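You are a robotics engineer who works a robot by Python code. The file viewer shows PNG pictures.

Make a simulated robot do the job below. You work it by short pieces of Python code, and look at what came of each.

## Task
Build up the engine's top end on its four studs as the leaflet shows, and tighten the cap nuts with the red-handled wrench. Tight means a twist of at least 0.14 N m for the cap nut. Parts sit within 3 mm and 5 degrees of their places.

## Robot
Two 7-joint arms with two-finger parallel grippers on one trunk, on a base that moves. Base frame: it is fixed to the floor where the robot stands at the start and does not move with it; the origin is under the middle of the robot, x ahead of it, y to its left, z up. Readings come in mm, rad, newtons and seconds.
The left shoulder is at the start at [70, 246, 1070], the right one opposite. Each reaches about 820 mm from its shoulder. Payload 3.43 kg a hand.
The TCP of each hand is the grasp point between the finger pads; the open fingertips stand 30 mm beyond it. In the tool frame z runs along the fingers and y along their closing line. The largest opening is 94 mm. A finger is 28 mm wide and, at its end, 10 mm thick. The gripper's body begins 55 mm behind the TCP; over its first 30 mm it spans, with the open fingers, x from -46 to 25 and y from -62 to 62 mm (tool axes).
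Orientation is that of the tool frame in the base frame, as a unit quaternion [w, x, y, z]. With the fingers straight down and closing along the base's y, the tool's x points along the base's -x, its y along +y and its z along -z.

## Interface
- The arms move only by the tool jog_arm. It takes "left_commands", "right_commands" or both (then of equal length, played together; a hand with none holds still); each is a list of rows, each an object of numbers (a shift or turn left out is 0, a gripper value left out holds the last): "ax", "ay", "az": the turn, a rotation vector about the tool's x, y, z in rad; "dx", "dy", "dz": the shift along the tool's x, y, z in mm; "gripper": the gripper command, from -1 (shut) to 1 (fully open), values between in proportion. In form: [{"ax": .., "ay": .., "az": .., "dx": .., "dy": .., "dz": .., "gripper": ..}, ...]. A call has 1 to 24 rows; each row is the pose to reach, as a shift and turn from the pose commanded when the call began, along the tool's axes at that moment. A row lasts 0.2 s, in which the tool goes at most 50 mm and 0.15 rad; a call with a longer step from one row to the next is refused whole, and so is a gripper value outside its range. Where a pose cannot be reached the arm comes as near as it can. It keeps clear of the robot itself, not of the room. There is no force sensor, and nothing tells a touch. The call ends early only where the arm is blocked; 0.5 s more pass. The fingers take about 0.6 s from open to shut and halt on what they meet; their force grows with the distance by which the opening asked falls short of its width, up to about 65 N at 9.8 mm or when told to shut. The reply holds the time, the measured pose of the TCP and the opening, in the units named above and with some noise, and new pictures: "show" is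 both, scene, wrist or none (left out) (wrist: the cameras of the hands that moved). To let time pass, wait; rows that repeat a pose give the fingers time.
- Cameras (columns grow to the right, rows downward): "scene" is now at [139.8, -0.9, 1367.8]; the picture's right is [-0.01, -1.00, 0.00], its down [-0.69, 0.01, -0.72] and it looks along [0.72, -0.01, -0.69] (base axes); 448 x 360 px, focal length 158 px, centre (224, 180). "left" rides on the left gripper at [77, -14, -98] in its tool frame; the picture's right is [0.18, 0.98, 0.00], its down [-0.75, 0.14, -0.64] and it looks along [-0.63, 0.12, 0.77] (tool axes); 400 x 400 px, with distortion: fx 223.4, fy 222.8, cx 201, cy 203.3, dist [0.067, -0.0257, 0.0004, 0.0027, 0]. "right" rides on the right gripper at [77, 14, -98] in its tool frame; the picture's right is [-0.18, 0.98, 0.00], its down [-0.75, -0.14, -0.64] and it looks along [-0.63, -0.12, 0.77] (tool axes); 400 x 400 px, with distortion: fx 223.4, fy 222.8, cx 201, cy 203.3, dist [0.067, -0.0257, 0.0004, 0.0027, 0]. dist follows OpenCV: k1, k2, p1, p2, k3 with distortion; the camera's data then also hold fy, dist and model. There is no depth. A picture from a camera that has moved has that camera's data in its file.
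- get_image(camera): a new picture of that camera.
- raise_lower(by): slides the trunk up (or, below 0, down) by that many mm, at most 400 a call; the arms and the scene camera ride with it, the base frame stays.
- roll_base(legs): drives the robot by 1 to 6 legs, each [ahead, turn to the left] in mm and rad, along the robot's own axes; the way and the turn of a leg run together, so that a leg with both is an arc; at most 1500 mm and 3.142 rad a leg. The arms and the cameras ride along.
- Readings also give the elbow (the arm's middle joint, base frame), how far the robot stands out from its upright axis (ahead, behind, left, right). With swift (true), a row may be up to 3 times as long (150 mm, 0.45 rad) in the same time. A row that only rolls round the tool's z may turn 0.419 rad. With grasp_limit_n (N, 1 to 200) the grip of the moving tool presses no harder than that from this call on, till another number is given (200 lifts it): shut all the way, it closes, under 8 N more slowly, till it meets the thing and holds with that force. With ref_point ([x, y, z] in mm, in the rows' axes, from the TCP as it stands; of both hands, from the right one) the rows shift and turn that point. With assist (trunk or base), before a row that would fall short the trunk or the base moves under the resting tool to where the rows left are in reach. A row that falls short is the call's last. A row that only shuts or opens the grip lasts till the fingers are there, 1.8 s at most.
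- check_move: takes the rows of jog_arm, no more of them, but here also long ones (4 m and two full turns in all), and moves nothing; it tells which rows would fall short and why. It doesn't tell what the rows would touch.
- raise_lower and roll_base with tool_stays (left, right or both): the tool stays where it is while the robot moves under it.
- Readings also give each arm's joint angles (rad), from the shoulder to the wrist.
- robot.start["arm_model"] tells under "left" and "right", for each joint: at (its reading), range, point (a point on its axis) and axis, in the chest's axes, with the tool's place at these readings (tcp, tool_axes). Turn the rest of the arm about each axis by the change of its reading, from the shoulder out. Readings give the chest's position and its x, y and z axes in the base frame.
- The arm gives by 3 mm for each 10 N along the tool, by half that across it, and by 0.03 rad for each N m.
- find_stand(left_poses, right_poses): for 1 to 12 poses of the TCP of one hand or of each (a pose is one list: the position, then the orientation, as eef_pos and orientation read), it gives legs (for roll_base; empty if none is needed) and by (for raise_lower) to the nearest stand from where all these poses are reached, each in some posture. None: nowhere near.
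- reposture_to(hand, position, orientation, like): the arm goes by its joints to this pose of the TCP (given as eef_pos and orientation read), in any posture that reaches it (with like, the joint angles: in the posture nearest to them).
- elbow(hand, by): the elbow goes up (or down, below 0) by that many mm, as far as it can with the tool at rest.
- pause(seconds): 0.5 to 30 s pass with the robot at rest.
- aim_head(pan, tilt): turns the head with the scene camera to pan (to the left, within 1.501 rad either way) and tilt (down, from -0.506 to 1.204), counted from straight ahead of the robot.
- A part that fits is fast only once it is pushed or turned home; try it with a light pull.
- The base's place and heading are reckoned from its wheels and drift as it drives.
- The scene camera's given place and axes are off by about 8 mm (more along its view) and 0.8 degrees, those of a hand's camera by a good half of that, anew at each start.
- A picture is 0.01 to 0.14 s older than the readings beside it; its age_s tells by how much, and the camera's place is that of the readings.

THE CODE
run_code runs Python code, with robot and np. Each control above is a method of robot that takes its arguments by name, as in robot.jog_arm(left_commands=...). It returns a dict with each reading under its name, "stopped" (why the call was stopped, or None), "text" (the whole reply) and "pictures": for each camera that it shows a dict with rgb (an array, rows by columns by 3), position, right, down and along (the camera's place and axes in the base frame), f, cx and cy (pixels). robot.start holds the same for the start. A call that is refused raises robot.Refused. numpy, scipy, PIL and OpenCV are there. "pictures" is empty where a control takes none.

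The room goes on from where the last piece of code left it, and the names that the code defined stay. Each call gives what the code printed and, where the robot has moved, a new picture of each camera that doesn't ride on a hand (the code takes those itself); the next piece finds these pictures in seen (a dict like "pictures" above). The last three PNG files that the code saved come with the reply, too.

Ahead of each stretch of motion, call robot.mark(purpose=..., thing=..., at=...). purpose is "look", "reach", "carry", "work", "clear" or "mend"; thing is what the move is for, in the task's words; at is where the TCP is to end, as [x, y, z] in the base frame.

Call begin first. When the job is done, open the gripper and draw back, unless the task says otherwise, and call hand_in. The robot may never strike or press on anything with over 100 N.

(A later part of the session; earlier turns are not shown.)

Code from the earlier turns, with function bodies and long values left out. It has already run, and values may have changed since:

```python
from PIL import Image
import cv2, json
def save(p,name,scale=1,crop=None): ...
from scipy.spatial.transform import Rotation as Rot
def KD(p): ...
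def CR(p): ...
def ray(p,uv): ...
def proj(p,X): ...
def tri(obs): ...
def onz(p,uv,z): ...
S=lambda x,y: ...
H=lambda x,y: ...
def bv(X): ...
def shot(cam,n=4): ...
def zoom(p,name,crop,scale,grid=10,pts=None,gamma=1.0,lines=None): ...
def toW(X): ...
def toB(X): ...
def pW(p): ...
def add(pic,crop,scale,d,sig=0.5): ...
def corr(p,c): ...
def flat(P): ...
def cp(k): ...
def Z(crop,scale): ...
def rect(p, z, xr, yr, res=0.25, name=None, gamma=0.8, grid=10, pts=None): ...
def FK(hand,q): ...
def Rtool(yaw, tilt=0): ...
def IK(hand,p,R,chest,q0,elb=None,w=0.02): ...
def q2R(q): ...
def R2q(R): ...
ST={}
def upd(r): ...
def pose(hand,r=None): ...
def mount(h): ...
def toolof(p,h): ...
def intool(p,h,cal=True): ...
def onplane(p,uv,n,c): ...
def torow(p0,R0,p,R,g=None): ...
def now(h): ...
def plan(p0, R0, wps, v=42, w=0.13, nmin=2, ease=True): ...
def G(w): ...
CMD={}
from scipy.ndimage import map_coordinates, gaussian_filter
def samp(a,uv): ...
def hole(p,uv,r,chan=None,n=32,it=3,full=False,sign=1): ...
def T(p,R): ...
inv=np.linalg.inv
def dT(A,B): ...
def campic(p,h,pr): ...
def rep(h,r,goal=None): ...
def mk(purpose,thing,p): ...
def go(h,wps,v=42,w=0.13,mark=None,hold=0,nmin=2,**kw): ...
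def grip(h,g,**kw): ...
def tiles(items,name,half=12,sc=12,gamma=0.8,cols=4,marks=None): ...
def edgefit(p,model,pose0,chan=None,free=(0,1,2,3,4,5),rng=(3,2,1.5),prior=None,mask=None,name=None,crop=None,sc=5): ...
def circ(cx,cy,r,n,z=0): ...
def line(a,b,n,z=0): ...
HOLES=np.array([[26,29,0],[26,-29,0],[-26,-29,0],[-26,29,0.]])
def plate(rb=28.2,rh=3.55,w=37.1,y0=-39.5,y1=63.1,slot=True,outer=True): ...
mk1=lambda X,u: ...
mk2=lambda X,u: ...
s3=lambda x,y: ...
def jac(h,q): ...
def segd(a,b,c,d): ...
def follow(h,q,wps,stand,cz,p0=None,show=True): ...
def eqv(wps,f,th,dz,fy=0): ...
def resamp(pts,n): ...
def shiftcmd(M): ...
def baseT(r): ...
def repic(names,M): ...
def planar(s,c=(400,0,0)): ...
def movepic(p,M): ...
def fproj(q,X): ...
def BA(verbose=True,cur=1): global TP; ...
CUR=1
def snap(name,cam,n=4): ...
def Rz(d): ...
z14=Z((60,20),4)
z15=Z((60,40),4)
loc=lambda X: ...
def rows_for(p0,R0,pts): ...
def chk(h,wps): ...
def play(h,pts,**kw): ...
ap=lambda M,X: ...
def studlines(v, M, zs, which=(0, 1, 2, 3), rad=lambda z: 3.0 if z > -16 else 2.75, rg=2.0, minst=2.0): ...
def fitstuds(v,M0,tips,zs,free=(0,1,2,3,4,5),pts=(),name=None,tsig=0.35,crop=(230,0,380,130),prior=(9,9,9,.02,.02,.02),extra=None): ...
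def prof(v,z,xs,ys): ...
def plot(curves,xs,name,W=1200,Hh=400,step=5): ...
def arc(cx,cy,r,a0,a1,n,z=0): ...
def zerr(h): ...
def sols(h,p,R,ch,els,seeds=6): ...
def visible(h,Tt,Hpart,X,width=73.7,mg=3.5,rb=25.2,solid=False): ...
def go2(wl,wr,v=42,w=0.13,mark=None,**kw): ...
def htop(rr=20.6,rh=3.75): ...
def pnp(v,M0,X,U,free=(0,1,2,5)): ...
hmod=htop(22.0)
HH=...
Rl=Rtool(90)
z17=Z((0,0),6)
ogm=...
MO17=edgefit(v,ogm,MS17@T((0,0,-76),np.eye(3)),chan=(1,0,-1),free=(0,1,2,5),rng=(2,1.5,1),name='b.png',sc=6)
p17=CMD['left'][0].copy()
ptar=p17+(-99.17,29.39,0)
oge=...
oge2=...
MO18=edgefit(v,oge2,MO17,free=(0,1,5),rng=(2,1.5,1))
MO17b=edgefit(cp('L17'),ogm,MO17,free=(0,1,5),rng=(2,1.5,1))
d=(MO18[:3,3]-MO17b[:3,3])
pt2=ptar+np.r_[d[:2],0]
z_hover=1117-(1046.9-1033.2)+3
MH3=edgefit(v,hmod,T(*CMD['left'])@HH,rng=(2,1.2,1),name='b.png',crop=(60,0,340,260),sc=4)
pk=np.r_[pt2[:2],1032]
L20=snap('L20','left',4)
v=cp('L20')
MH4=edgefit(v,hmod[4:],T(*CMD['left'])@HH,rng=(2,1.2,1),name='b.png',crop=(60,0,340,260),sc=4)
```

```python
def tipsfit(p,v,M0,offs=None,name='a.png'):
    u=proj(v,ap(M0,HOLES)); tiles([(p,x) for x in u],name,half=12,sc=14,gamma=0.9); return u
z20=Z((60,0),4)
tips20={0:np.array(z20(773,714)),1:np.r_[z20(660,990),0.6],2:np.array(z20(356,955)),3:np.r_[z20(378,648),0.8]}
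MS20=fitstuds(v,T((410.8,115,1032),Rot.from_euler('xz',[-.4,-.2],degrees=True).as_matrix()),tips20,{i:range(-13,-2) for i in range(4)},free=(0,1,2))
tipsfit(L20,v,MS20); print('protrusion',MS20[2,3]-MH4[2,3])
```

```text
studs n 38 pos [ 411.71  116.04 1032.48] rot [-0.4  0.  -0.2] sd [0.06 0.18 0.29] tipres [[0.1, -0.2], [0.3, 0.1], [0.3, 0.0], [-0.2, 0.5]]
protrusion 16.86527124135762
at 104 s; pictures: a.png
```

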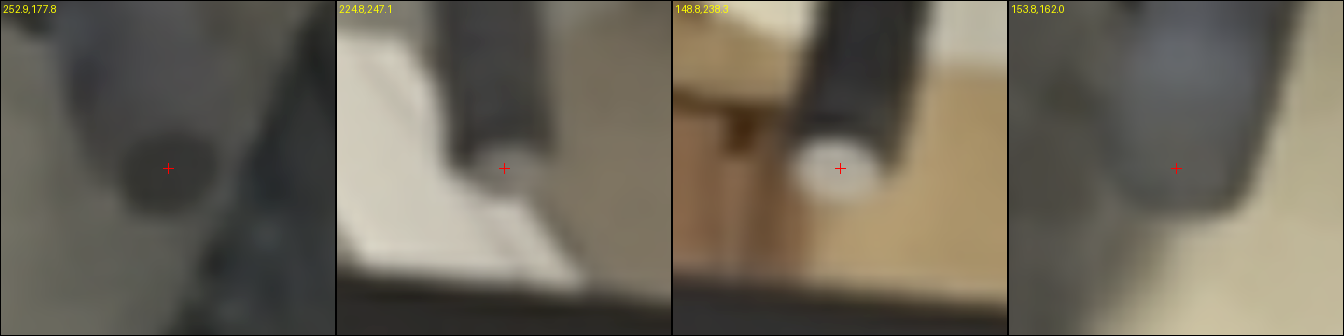

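```python
pk2=pk+(0.6,0.2,-4)
play('left',[(pk+(0.3,0.1,-2),Rl),(pk2,Rl),(pk2,Rl),(pk2,Rl,G(90))])
L21=snap('L21','left',4); v=cp('L21')
MH5=edgefit(v,hmod[4:],T((0.6,0.2,-4),np.eye(3))@MH4,rng=(4,3,2,1.2,1),name='b.png',crop=(60,0,340,260),sc=4)
u=tipsfit(L21,v,MS20)
```

```text
left cmd [ 411.23  124.31 1028.  ] width 89.8 q [2.012, 0.822, 1.108, 2.459, 1.227, 1.501, 2.697] elbow [ 374.  439. 1322.] chest z 1238.3 stopped None
   eef-cmd [-0.73 -0.62  2.   -0.09  0.07  0.52] cam-cmd [-1.52 -0.83  2.78  0.08  0.02  0.55]
edgefit n [102] med res px 0.2 pos [ 411.38  115.63 1012.16] rot [-0.29 -0.3  -0.42]
at 105 s; pictures: scene, b.png, a.png
```

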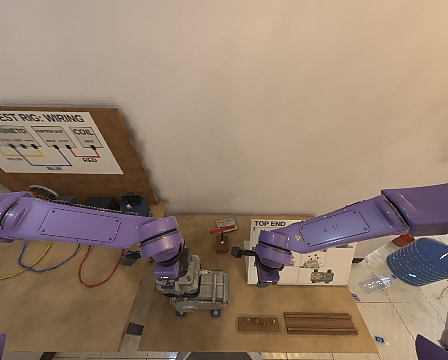

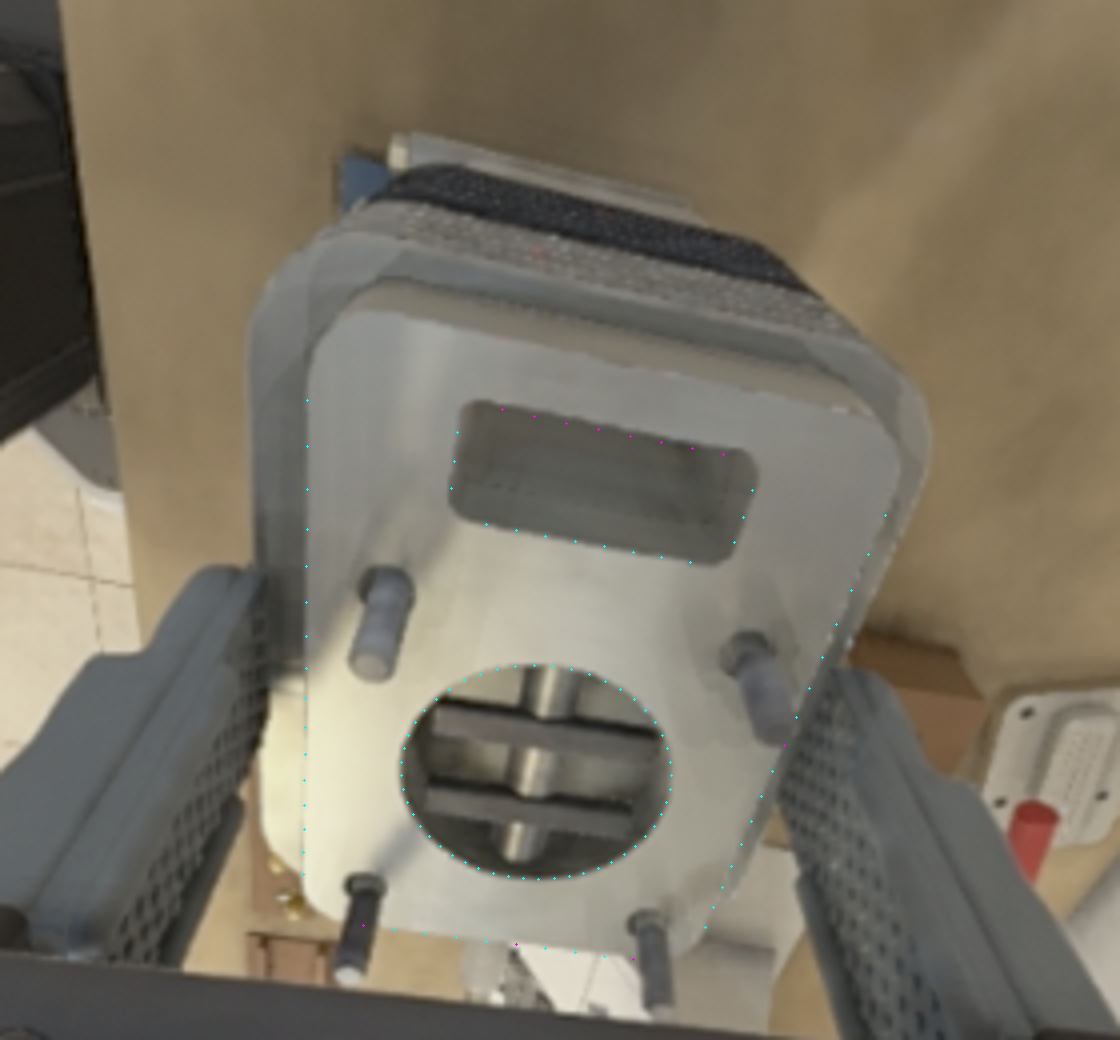

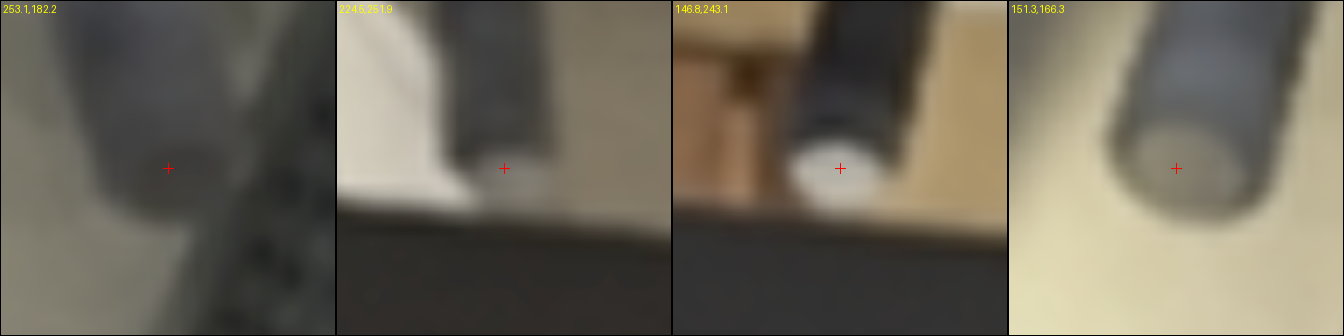

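```python
cc=np.array([711.5,-17.5,747.5]); cy=-75.0; Rc=Rtool(cy); pcv=cc+11*np.array([np.cos(np.radians(cy)),np.sin(np.radians(cy)),0])
th=-0.44; o_new=np.array([103-29.2,6.5,0]); Mmove=T(o_new,Rot.from_euler('z',th).as_matrix())@inv(T((103,0,0),np.eye(3)))
def eq2(wps,M): return [(ap(inv(M),w[0]),inv(M)[:3,:3]@w[1]) for w in wps]
upL=[((411,124,1085),Rl)]
cov=[((620,0,1080),Rtool(-20)),((705,-25,950),Rtool(-70)),(np.r_[pcv[:2],830],Rc),(np.r_[pcv[:2],772],Rc),(np.r_[pcv[:2],950],Rc),((640,0,1090),Rtool(-20))]
q=follow('left',ST['left_joint angles'],upL,(103,0,0),1238)
follow('left',q,cov,(o_new[0],o_new[1],th),1238)
chk('left',upL+eq2(cov,Mmove))
```

```text
[ 411  124 1085] err 0.0 q [2.13 0.87 1.2  2.45 1.38 1.61 2.58] elb [ 356.  449. 1340.] {'leaftop': 404, 'leafside': 404, 'wrench': 417, 'studs': 239}
[ 620    0 1080] err 0.0 q [2.14 0.86 0.97 1.83 1.41 1.6  0.44] elb [ 495.  304. 1337.] {'leaftop': 294, 'leafside': 294, 'wrench': 364, 'studs': 272}
[705 -25 950] err 0.0 q [ 1.78  0.62  0.95  1.36  1.49  1.34 -0.54] elb [ 529.  229. 1273.] {'leaftop': 202, 'leafside': 202, 'wrench': 254, 'studs': 241}
[714. -28. 830.] err 0.0 q [ 1.49  0.48  0.98  1.07  1.52  1.15 -0.66] elb [ 530.  188. 1199.] {'leaftop': 153, 'leafside': 153, 'wrench': 156, 'studs': 193}
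[714. -28. 772.] err 0.0 q [ 1.33  0.39  1.    0.86  1.56  1.09 -0.72] elb [ 519.  164. 1156.] {'leaftop': 149, 'leafside': 149, 'wrench': 119, 'studs': 156}
[714. -28. 950.] err 0.0 q [ 1.77  0.59  0.96  1.3   1.5   1.35 -0.66] elb [ 530.  221. 1270.] {'leaftop': 206, 'leafside': 206, 'wrench': 257, 'studs': 239}
[ 640    0 1090] err 0.0 q [2.15 0.83 0.96 1.75 1.44 1.62 0.37] elb [ 496.  297. 1341.] {'leaftop': 306, 'leafside': 306, 'wrench': 376, 'studs': 272}
every row is in reach
at 105 s; pictures: scene
```

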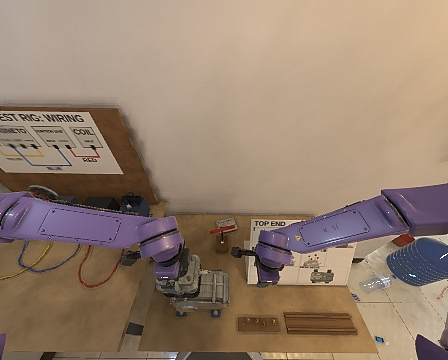

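```python
def wallimg(v,x,yr=(-330,-170),zr=(740,900),res=0.5):
    Y,Zz=np.meshgrid(np.arange(yr[1],yr[0],-res),np.arange(zr[1],zr[0],-res))
    uv=fproj(v,np.c_[np.full(Y.size,x),Y.ravel(),Zz.ravel()]).reshape(Y.shape+(2,)).astype(np.float32)
    g=cv2.remap(v['rgb'].astype(np.float32).mean(2),uv[...,0],uv[...,1],cv2.INTER_CUBIC)
    ok=(uv[...,0]>290)&(uv[...,0]<397)&(uv[...,1]>3)&(uv[...,1]<125)
    hp=gaussian_filter(g,1.5)-gaussian_filter(g,7)
    from scipy.ndimage import binary_erosion
    return hp,binary_erosion(ok,iterations=12)
for a_,b_ in(('R14','R15'),('R14','R17'),('R15','R17'),('R13','R14')):
    sc_=[]
    for x in range(780,850,3):
        A_,m1=wallimg(cp(a_),x); B_,m2=wallimg(cp(b_),x); m=m1&m2
        sc_.append((round(float(np.corrcoef(A_[m],B_[m])[0,1]),2) if m.sum()>300 else 0,x))
    print(a_,b_,sorted(sc_)[::-1][:5])
print('bench edge',onz(cp('R14'),z14(833,400),741),onz(cp('R15'),z15(893,200),740))
```

```text
R14 R15 [(0.12, 810), (0.12, 798), (0.1, 801), (0.09, 834), (0.09, 813)]
R14 R17 [(0.09, 780), (0.08, 831), (0.07, 840), (0.07, 834), (0.06, 843)]
R15 R17 [(0.09, 783), (0.08, 780), (0.06, 786), (0.04, 822), (0.03, 831)]
R13 R14 [(0.18, 792), (0.07, 807), (0.06, 804), (0.05, 810), (0.04, 795)]
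bench edge [ 787.81 -278.61  741.  ] [ 785.81 -232.08  740.  ]
at 105 s; pictures: none, as the robot has not moved
```

```python
go('left',[((411,124,1060),Rl,G(88)),((425,124,1090),Rl,G(88))],v=30,mark=('clear','cylinder head'))
mk('reach','cover',np.r_[pcv[:2],772])
def chestT(r): 
    ax=np.array(r['chest axes']); return r
def basemove(legs):
    global CUR
    b={h:(0.5*(pose(h)[0]+now(h)[0]),now(h)[1]) for h in CMD}
    r=upd(robot.roll_base(legs=legs)); print(r['stopped'],r['robot x, y, heading'],r['stands out'])
    a={h:(0.5*(pose(h)[0]+now(h)[0]),now(h)[1]) for h in CMD}
    th=np.mean([Rot.from_matrix(a[h][1]@b[h][1].T).as_rotvec()[2] for h in CMD]); R=Rot.from_euler('z',th).as_matrix()
    t=np.mean([a[h][0]-R@b[h][0] for h in CMD],0); t[2]=0
    shiftcmd(T(t,R)); CUR+=1; print('turn',th,'base at',baseT(r)[:3,3]); rep('left',r); rep('right',r); return r
r=basemove([[-30,-0.44]])
```

```text
left cmd [ 425.  124. 1090.] width 88.1 q [2.131, 0.846, 1.213, 2.402, 1.388, 1.627, 2.548] elbow [ 357.  447. 1341.] chest z 1238.2 stopped None
   eef-cmd [-0.79 -0.49  0.4  -0.07 -0.09  0.52] cam-cmd [-0.81 -1.22  1.26  0.05 -0.11  0.49]
None [465.2, 279.6, -0.688] [382.0, 272.0, 517.0, 472.0]
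turn -0.428593527161372 base at [73.63  7.17  0.  ]
left cmd [ 417.62  -14.83 1090.  ] width 88.1 q [2.129, 0.846, 1.211, 2.402, 1.386, 1.625, 2.55] elbow [ 489.  305. 1341.] chest z 1238.0 stopped None
   eef-cmd [-1.59 -0.53 -0.    0.    0.    0.53] cam-cmd [-0.67 -0.01  0.14  0.04 -0.03  0.53]
right cmd [ 307.52 -243.78  965.  ] width 50.0 q [2.176, 0.611, 0.721, 2.402, 1.312, 1.065, -0.293] elbow [ 169. -472. 1362.] chest z 1238.0 stopped None
   eef-cmd [-2.57  0.29  0.5   0.03  0.32  0.12] cam-cmd [-0.19 -0.49 -0.74 -0.05  0.26  0.14]
at 109 s; pictures: scene
```

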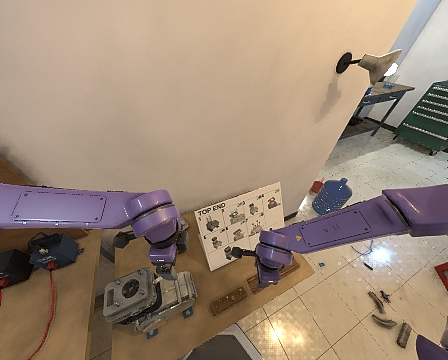

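```python
wp=[((600,-5,1075),Rtool(-15)),((698,-20,975),Rtool(-68)),((708,-21,845),Rc)]
r=chk('left',wp+[((712,-21,772),Rc)])
if 'every row' in r['text']:
    go('left',wp,v=38,w=0.135,mark=('reach','cover'))
    L22=snap('L22','left',6)
    zoom(L22,'l.png',(0,0,400,260),3.2,grid=20,gamma=0.8,pts=proj(cp('L22'),ap(T(cc,Rz(cy-90)),HOLES)))
```

```text
every row is in reach
left cmd [708. -21. 845.] width 88.1 q [1.531, 0.517, 0.97, 1.15, 1.496, 1.166, -0.616] elbow [ 524.  205. 1212.] chest z 1237.9 stopped None
   eef-cmd [-2.31  1.26 -1.7   0.1  -0.06  0.71] cam-cmd [-1.37  2.04 -1.93 -0.   -0.22  0.6 ]
at 114 s; pictures: scene, l.png
```

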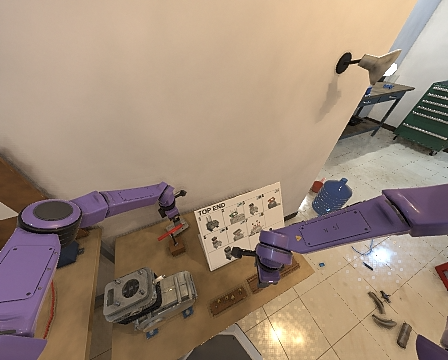

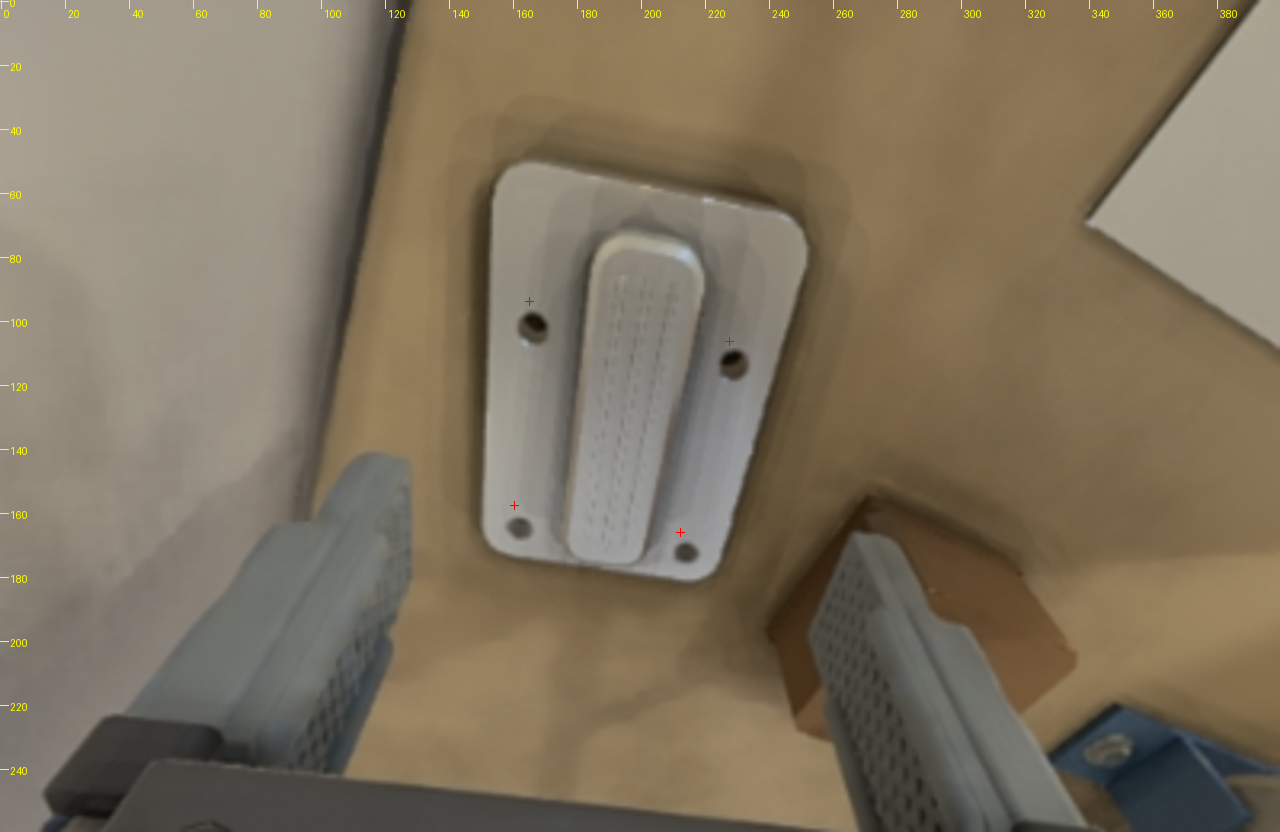

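```python
v=cp('L22'); z22l=Z((0,0),3.2)
hp=[hole(L22,z22l(*u),r_) for u,r_ in(((734,364),4.6),((686,552),3.5),((519,528),3.7),((533,328),4.8))]
MC=pnp(v,T(cc,Rz(cy-90)),HOLES,hp)
cm=[circ(h_[0],h_[1],3.6,20) for h_ in HOLES]+[line((37.1,-28),(37.1,52),20),line((-37.1,-28),(-37.1,52),20),line((-26,-39.5),(-16,-39.5),4),line((16,-39.5),(26,-39.5),4),line((-26,63.1),(26,63.1),14)]
MC=edgefit(v,cm,MC,free=(0,1,2,5),rng=(2,1.5,1))
def rectM(v,M,name,dz=0,xr=(-50,50),yr=(-55,75),res=0.15,gamma=1.0):
    rect(movepic(v,inv(M)),dz,xr,yr,res,name,gamma=gamma)
im=Image.new('RGB',(870,1340))
for i,nm in enumerate(('L22','L20')):
    M_=MC if nm=='L22' else T((712,-18,747),Rz(cy-90))
    rectM(cp(nm),M_,'t.png'); im.paste(Image.open('t.png'),(0,670*i))
im.save('a.png'); zoom(L22,'b.png',(140,40,260,190),8,gamma=1.2)
```

```text
pnp [708.32 -14.01 752.8 ] [   0.      0.   -164.36] res [-0.  -0.1 -0.  -0.  -0.1  0.1  0.1  0. ]
edgefit n [142] med res px 0.11 pos [708.29 -13.84 752.29] rot [   0.      0.   -164.34]
at 114 s; pictures: t.png, a.png, b.png
```

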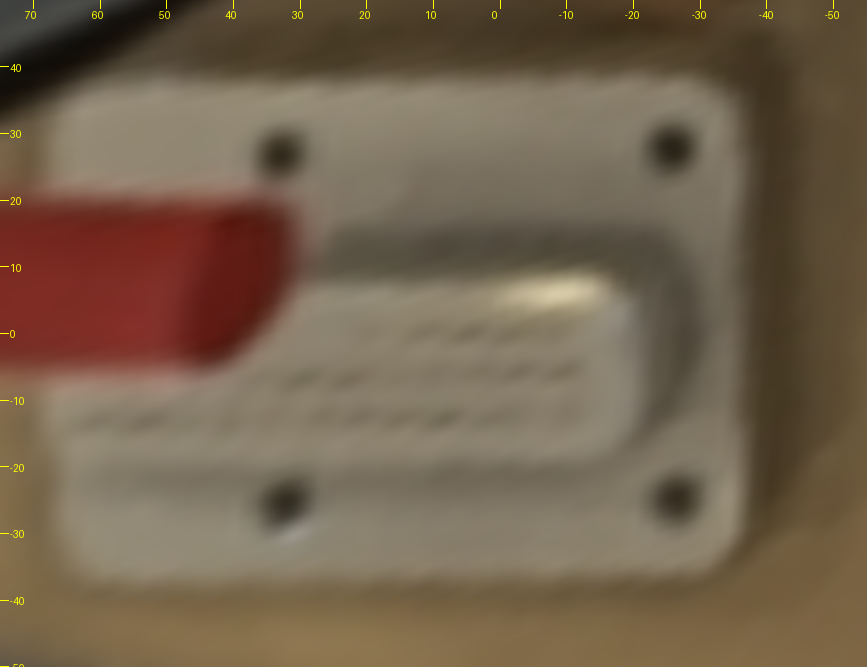

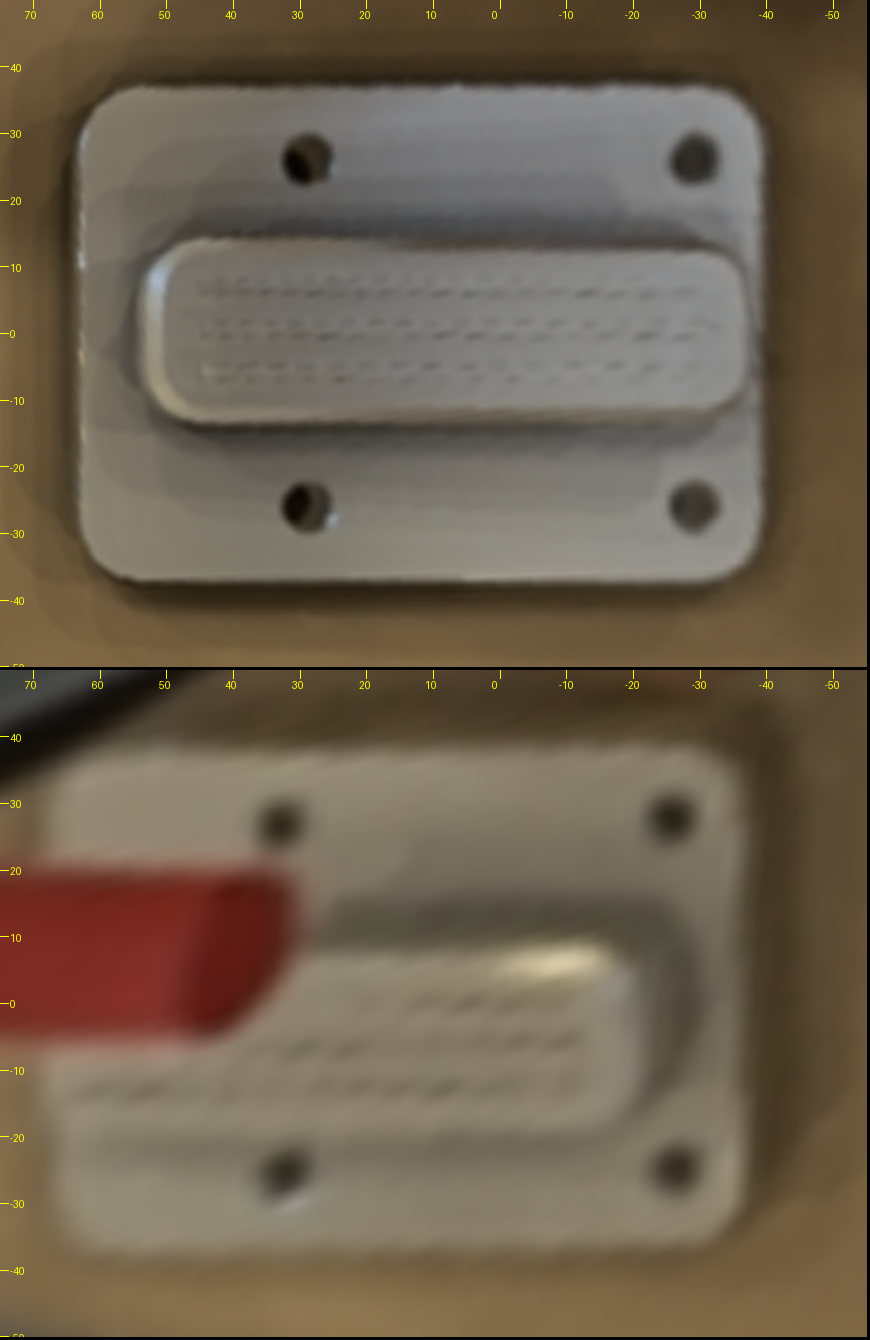

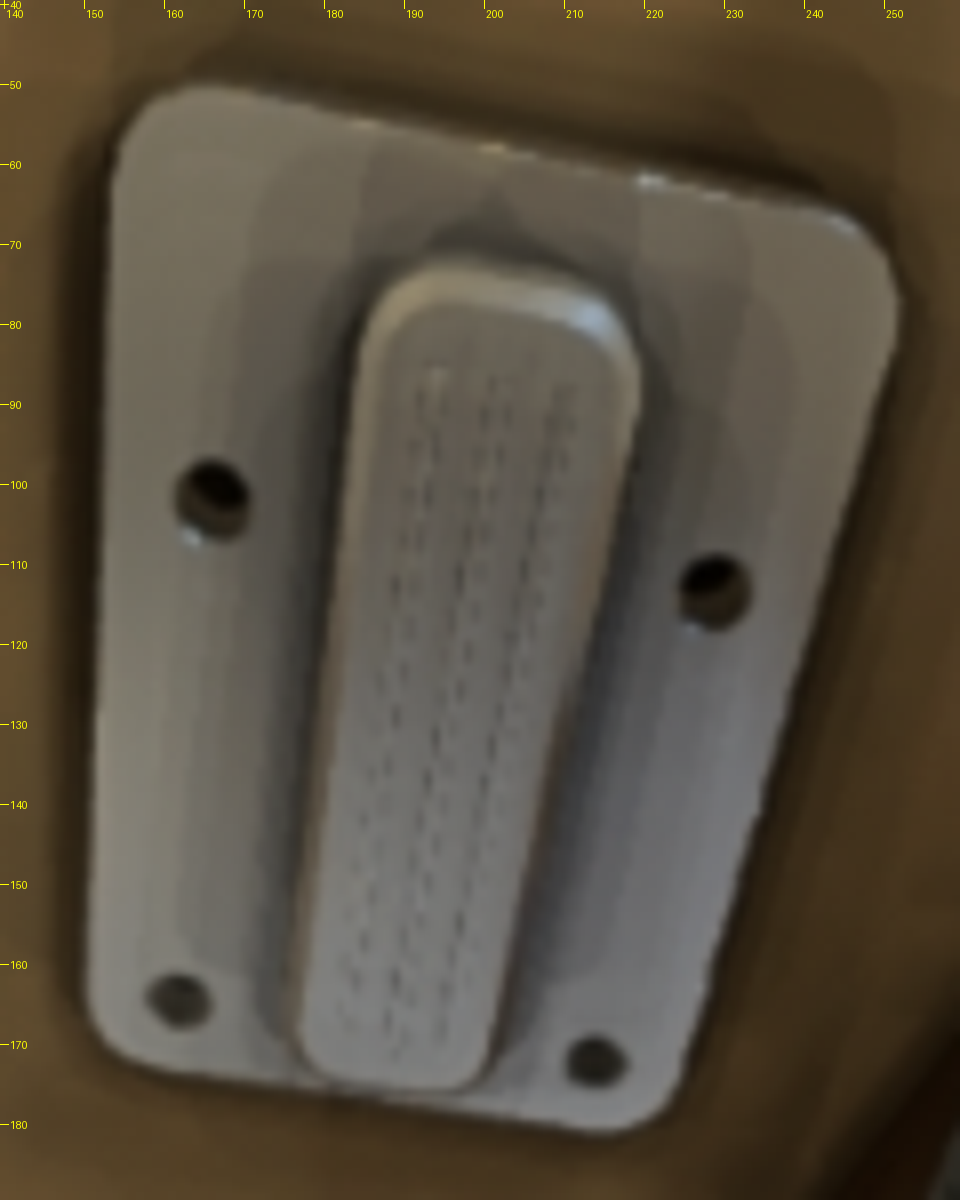

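```python
print('bench edge',onz(v,z22l(385,100),744),onz(v,z22l(325,430),744))
Rc=Rtool(-74.35); pq=np.r_[ap(MC,[0,9,0])[:2],776.5]
go('left',[(pq,Rc)],v=20,mark=('reach','cover'))
L23=snap('L23','left',4)
MC0=edgefit(cp('L23'),cm,MC,rng=(4,3,2,1.2,1),name='a.png',crop=(60,0,340,260),sc=4)
loc_=ap(inv(MC0),pq); print('tcp in cover',loc_)
if abs(loc_[0])<2 and abs(loc_[2]-24)<1.3:
    grip('left',-1,grasp_limit_n=40)
    mk('carry','cover',(412,124,1045))
    go('left',[(pq+(-2,0,28),Rc)],v=16)
    L24=snap('L24','left',4)
    MC1=edgefit(cp('L24'),cm,T((-2,0,28),np.eye(3))@MC0,rng=(3,2,1.2,1),name='b.png',crop=(60,0,340,260),sc=4)
    HC=inv(T(*CMD['left']))@MC1; print(HC[:3,3])
```

```text
bench edge [785.85 -61.84 744.  ] [785.3   19.66 744.  ]
left cmd [710.72 -22.5  776.5 ] width 88.1 q [1.347, 0.403, 1.002, 0.902, 1.539, 1.094, -0.686] elbow [ 518.  177. 1159.] chest z 1237.9 stopped None
   eef-cmd [-2.55  2.39  0.7   0.11  0.2   0.22] cam-cmd [-0.23  2.53  0.69  0.19  0.09  0.41]
edgefit n [141] med res px 0.19 pos [708.34 -14.03 750.39] rot [  -0.19    0.28 -164.21]
tcp in cover [-0.11  8.72 26.14]
at 116 s; pictures: scene, a.png
```

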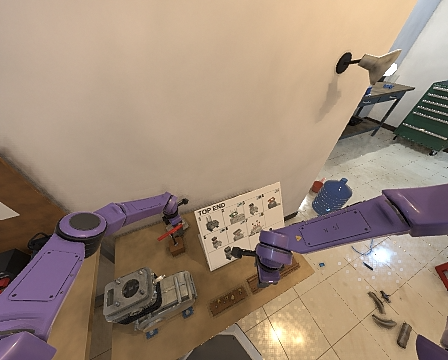

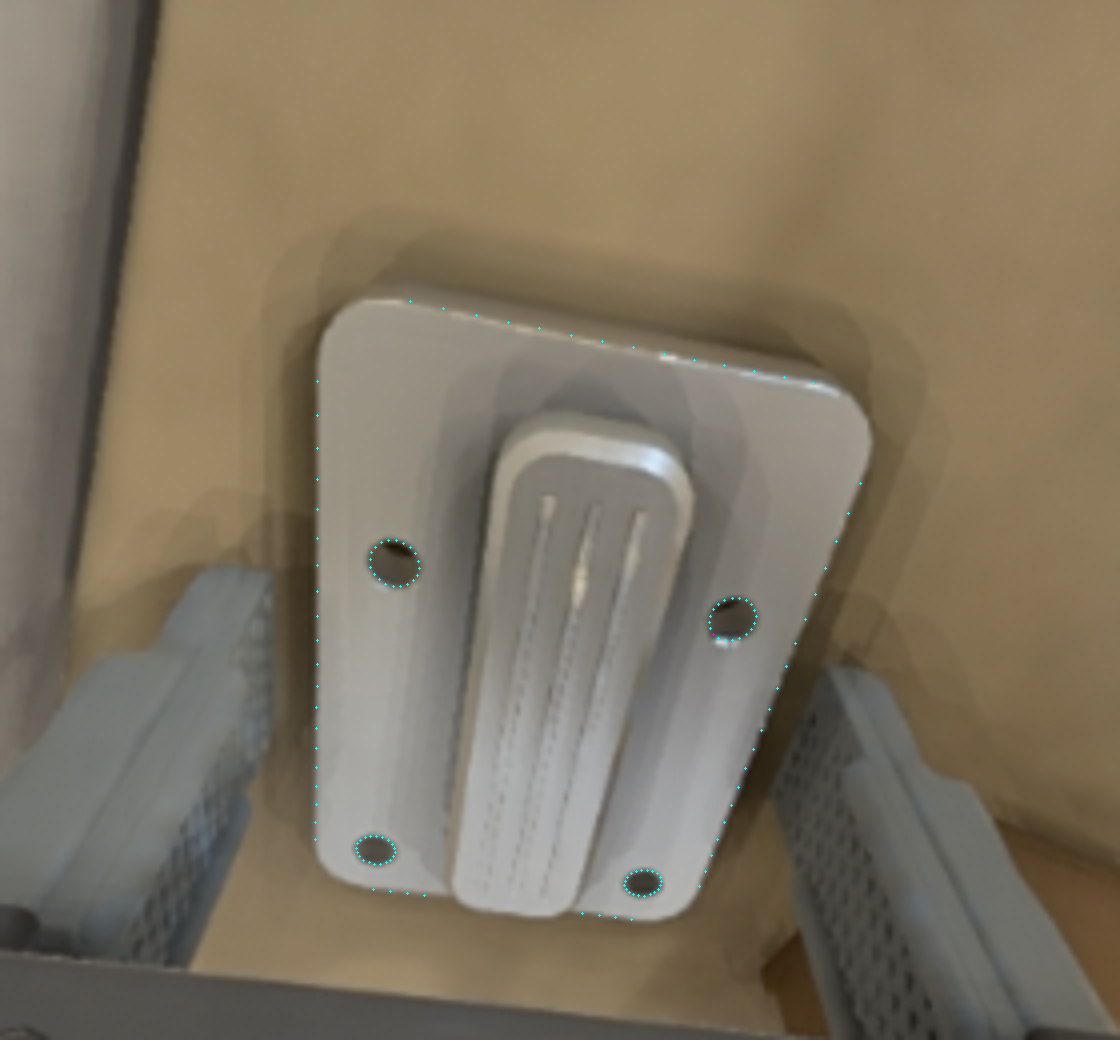

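```python
pq=pq+(0,0,-3.5)
play('left',[(pq,Rc),(pq,Rc),(pq,Rc,-1)],grasp_limit_n=40)
mk('carry','cover',(412,124,1045))
go('left',[(pq+(-2,0,28),Rc)],v=16)
L24=snap('L24','left',4)
MC1=edgefit(cp('L24'),cm,T((-2,0,28),np.eye(3))@MC0,rng=(3,2,1.2,1),name='b.png',crop=(60,0,340,260),sc=4)
HC=inv(T(*CMD['left']))@MC1; print(HC[:3,3])
```

```text
left cmd [710.72 -22.5  773.  ] width 73.6 q [1.333, 0.396, 1.005, 0.883, 1.545, 1.091, -0.695] elbow [ 515.  176. 1157.] chest z 1237.9 stopped None
   eef-cmd [-1.15  2.97  0.    0.11  0.2   0.22] cam-cmd [-0.94  2.8  -0.98  0.17  0.18  0.31]
left cmd [708.72 -22.5  801.  ] width 73.5 q [1.415, 0.447, 0.99, 1.004, 1.518, 1.121, -0.646] elbow [ 527.  186. 1181.] chest z 1237.9 stopped None
   eef-cmd [0.23 0.63 0.1  0.21 0.14 0.22] cam-cmd [-0.18  0.69  0.24  0.16  0.07  0.47]
edgefit n [142] med res px 0.2 pos [706.37 -14.6  779.14] rot [  -0.11    0.13 -164.22]
[-8.25  0.13 21.86]
at 118 s; pictures: scene, b.png
```

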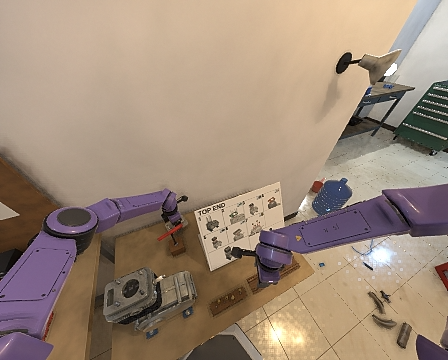

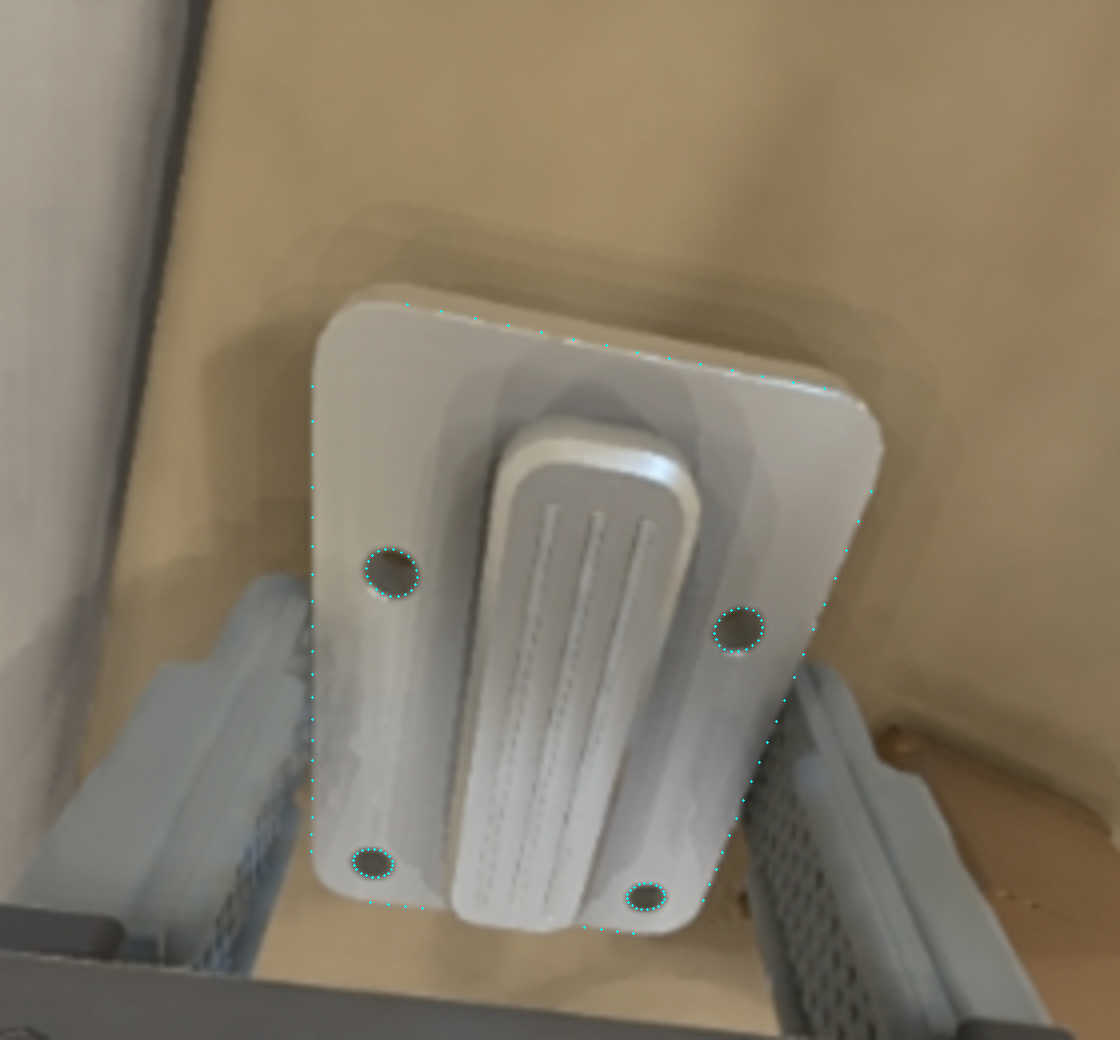

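```python
Mb_=T((30,17,0),np.eye(3))@inv(T((73.6,7.2,0),Rz(-24.55)))
Tv=inv(Mb_)@T((492,96,1088),Rtool(90)); print(Tv[:3,3])
wp=[((700,-18,970),Rtool(-70)),((635,-45,1080),Rtool(-5)),(Tv[:3,3],Tv[:3,:3])]
r=chk('left',wp+eq2([((412,124,1070),Rl),((412,124,1040),Rl)],Mb_))
if 'every row' in r['text']:
    go('left',wp,v=40,w=0.14,mark=('carry','cover'))
    mk('carry','cover',(492,96,1088))
    basemove([[-45,0.43]])
    L25=snap('L25','left',6); R34=snap('R34','right',6)
    zoom(L25,'l.png',(0,0,220,180),6,gamma=0.8,pts=proj(cp('L25'),np.array([411,116,1034])+HOLES))
    save(R34,'r.png',2)
```

```text
[ 526.66 -112.9  1088.  ]
every row is in reach
left cmd [ 526.66 -112.9  1088.  ] width 73.5 q [2.033, 0.534, 1.178, 1.834, 1.445, 1.6, 2.283] elbow [ 509.  218. 1343.] chest z 1237.9 stopped None
   eef-cmd [-1.76  0.25 -0.2  -0.09 -0.07  0.27] cam-cmd [-0.29 -0.28  0.94  0.07 -0.21  0.41]
None [422.8, 300.7, -0.271] [521.0, 272.0, 443.0, 472.0]
turn 0.41840149764983514 base at [27.23 16.66  0.  ]
left cmd [ 491.61   92.72 1088.  ] width 73.5 q [2.033, 0.538, 1.178, 1.836, 1.445, 1.599, 2.281] elbow [ 344.  389. 1344.] chest z 1237.9 stopped None
   eef-cmd [-1.14 -0.12  1.1  -0.14 -0.18  0.36] cam-cmd [-1.37 -0.27 -0.81 -0.05 -0.06  0.39]
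right cmd [ 344.55 -115.91  965.  ] width 50.0 q [2.176, 0.609, 0.721, 2.402, 1.312, 1.065, -0.291] elbow [ 310. -382. 1357.] chest z 1237.9 stopped None
   eef-cmd [-2.05 -0.76 -0.7  -0.11  0.23  0.15] cam-cmd [-1.28 -1.47 -0.95 -0.19  0.34  0.13]
at 125 s; pictures: scene, l.png, r.png
```

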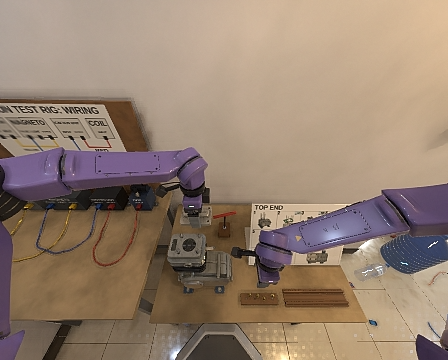

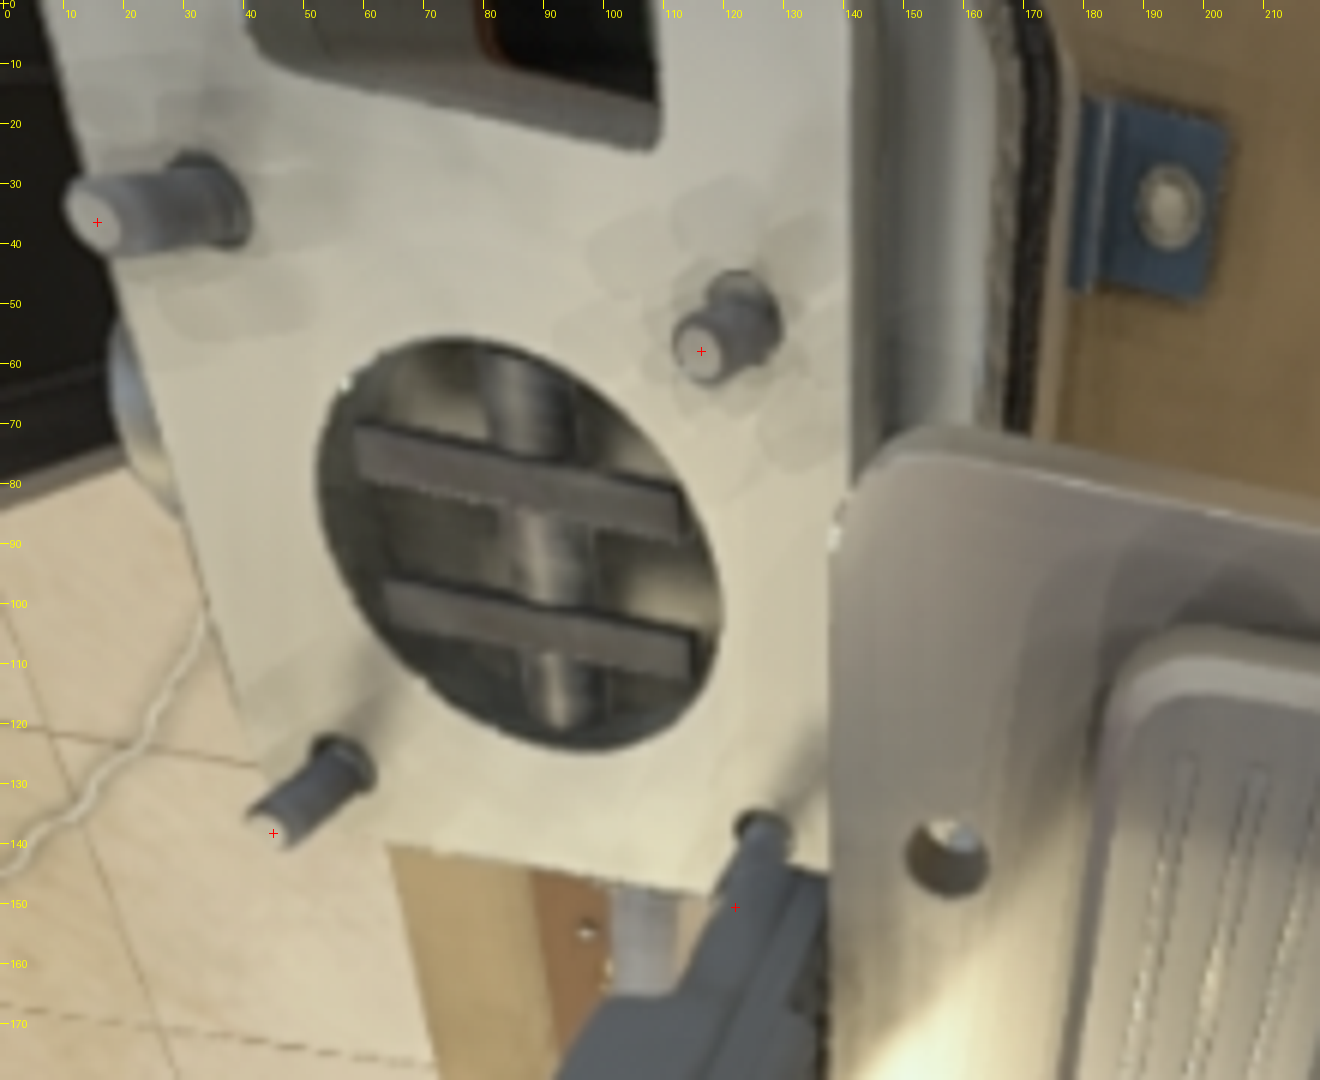

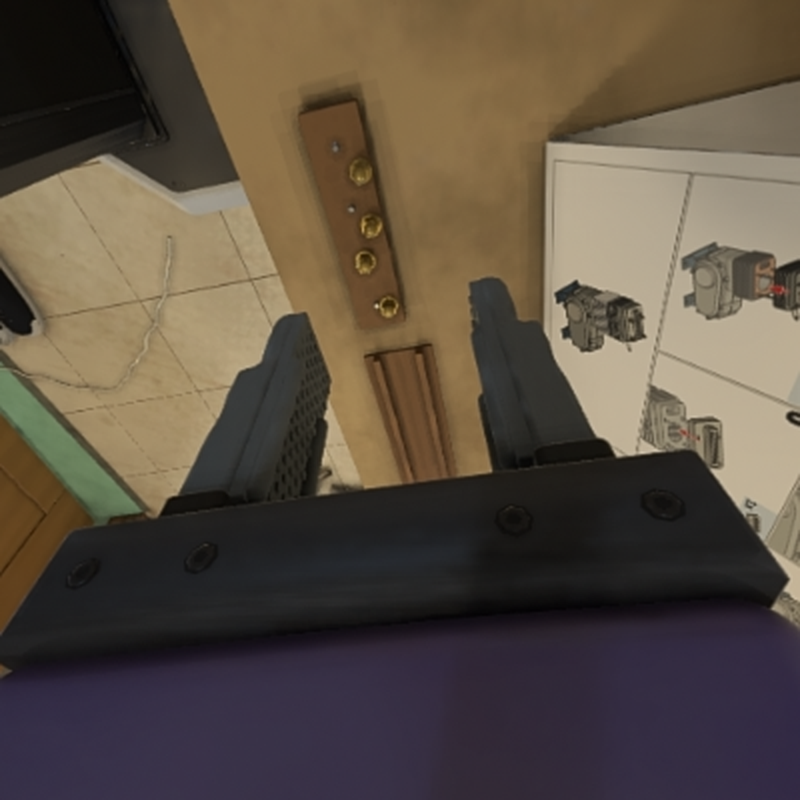

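```python
v=cp('L25')
tips25={0:np.array(z17(699,353)),2:np.r_[z17(268,832),0.6],3:np.array(z17(95,219))}
Mt=T((411,116,1033.5),Rot.from_euler('xz',[-.4,-.2],degrees=True).as_matrix())
MS25=fitstuds(v,Mt,tips25,{0:range(-16,-3,2),1:[],2:range(-16,-2,2),3:range(-14,-3,2)},tsig=0.3,free=(0,1,2,5))
hm2=[circ(0,0,22,60),line((37.1,5),(37.1,45),12),line((-14,41.2),(14,41.2),8),line((-20,-39.5),(10,-39.5),8),line((-37.1,-10),(-37.1,45),12)]
MH25=edgefit(v,hm2,MS25@T((0,0,-20.5),np.eye(3)),free=(0,1,2,5),rng=(2,1.5,1),name='a.png',sc=6)
MC2=edgefit(v,cm,T(*CMD['left'])@HC,rng=(2,1.2,1)); print('bottom',ap(MC2,[0,0,-10]))
dyaw=np.degrees(Rot.from_matrix(MS25[:3,:3]@MC2[:3,:3].T).as_rotvec()[2]); print('dyaw',dyaw)
Rl2=Rz(dyaw)@CMD['left'][1]; Hn=inv(T(*CMD['left']))@MC2
def tcp_for(Hn,Rt,point_local,target): return np.array(target,float)-Rt@ap(Hn,point_local)
ptc=tcp_for(Hn,Rl2,[0,0,-10],MS25[:3,3]); print(ptc)
go('left',[(ptc+(0,-20,9),Rl2)],v=24,mark=('carry','cover'))
L26=snap('L26','left',6); v=cp('L26')
hm3=[line((-26,63.1),(26,63.1),24),arc(26.1,52.1,11,10,90,10),arc(-26.1,52.1,11,90,170,10),line((-14,55.6),(14,55.6),10),line((19,47),(19,53),4),line((-19,47),(-19,53),4)]
MH26=edgefit(v,hm3,MH25,free=(0,1),rng=(3,2,1.5,1),name='b.png',sc=6,crop=(100,0,300,120))
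```

```text
studs n 15 pos [ 410.48  115.95 1033.82] rot [-0.4   0.   -0.35] sd [0.22 0.12 0.46 0.1 ] tipres [[-0.0, -0.1], [-0.3, -0.1], [0.0, 0.1]]
edgefit n [93] med res px 0.18 pos [ 409.73  115.92 1013.27] rot [-0.4   0.   -0.19]
edgefit n [130] med res px 0.21 pos [ 491.64   83.9  1065.82] rot [ 0.1   0.1  -0.33]
bottom [ 491.62   83.91 1055.82]
dyaw -0.019492351621907822
[ 410.48  124.76 1066.  ]
left cmd [ 410.48  104.76 1075.  ] width 73.5 q [2.063, 0.668, 1.183, 2.162, 1.398, 1.557, 2.501] elbow [ 322.  418. 1344.] chest z 1237.9 stopped None
   eef-cmd [-0.26 -1.02 -0.9  -0.14 -0.18  0.38] cam-cmd [-2.07 -0.2  -0.64 -0.01 -0.17  0.27]
edgefit n [60] med res px 0.2 pos [ 410.25  116.2  1013.27] rot [-0.4   0.   -0.19]
at 127 s; pictures: scene, a.png, b.png
```

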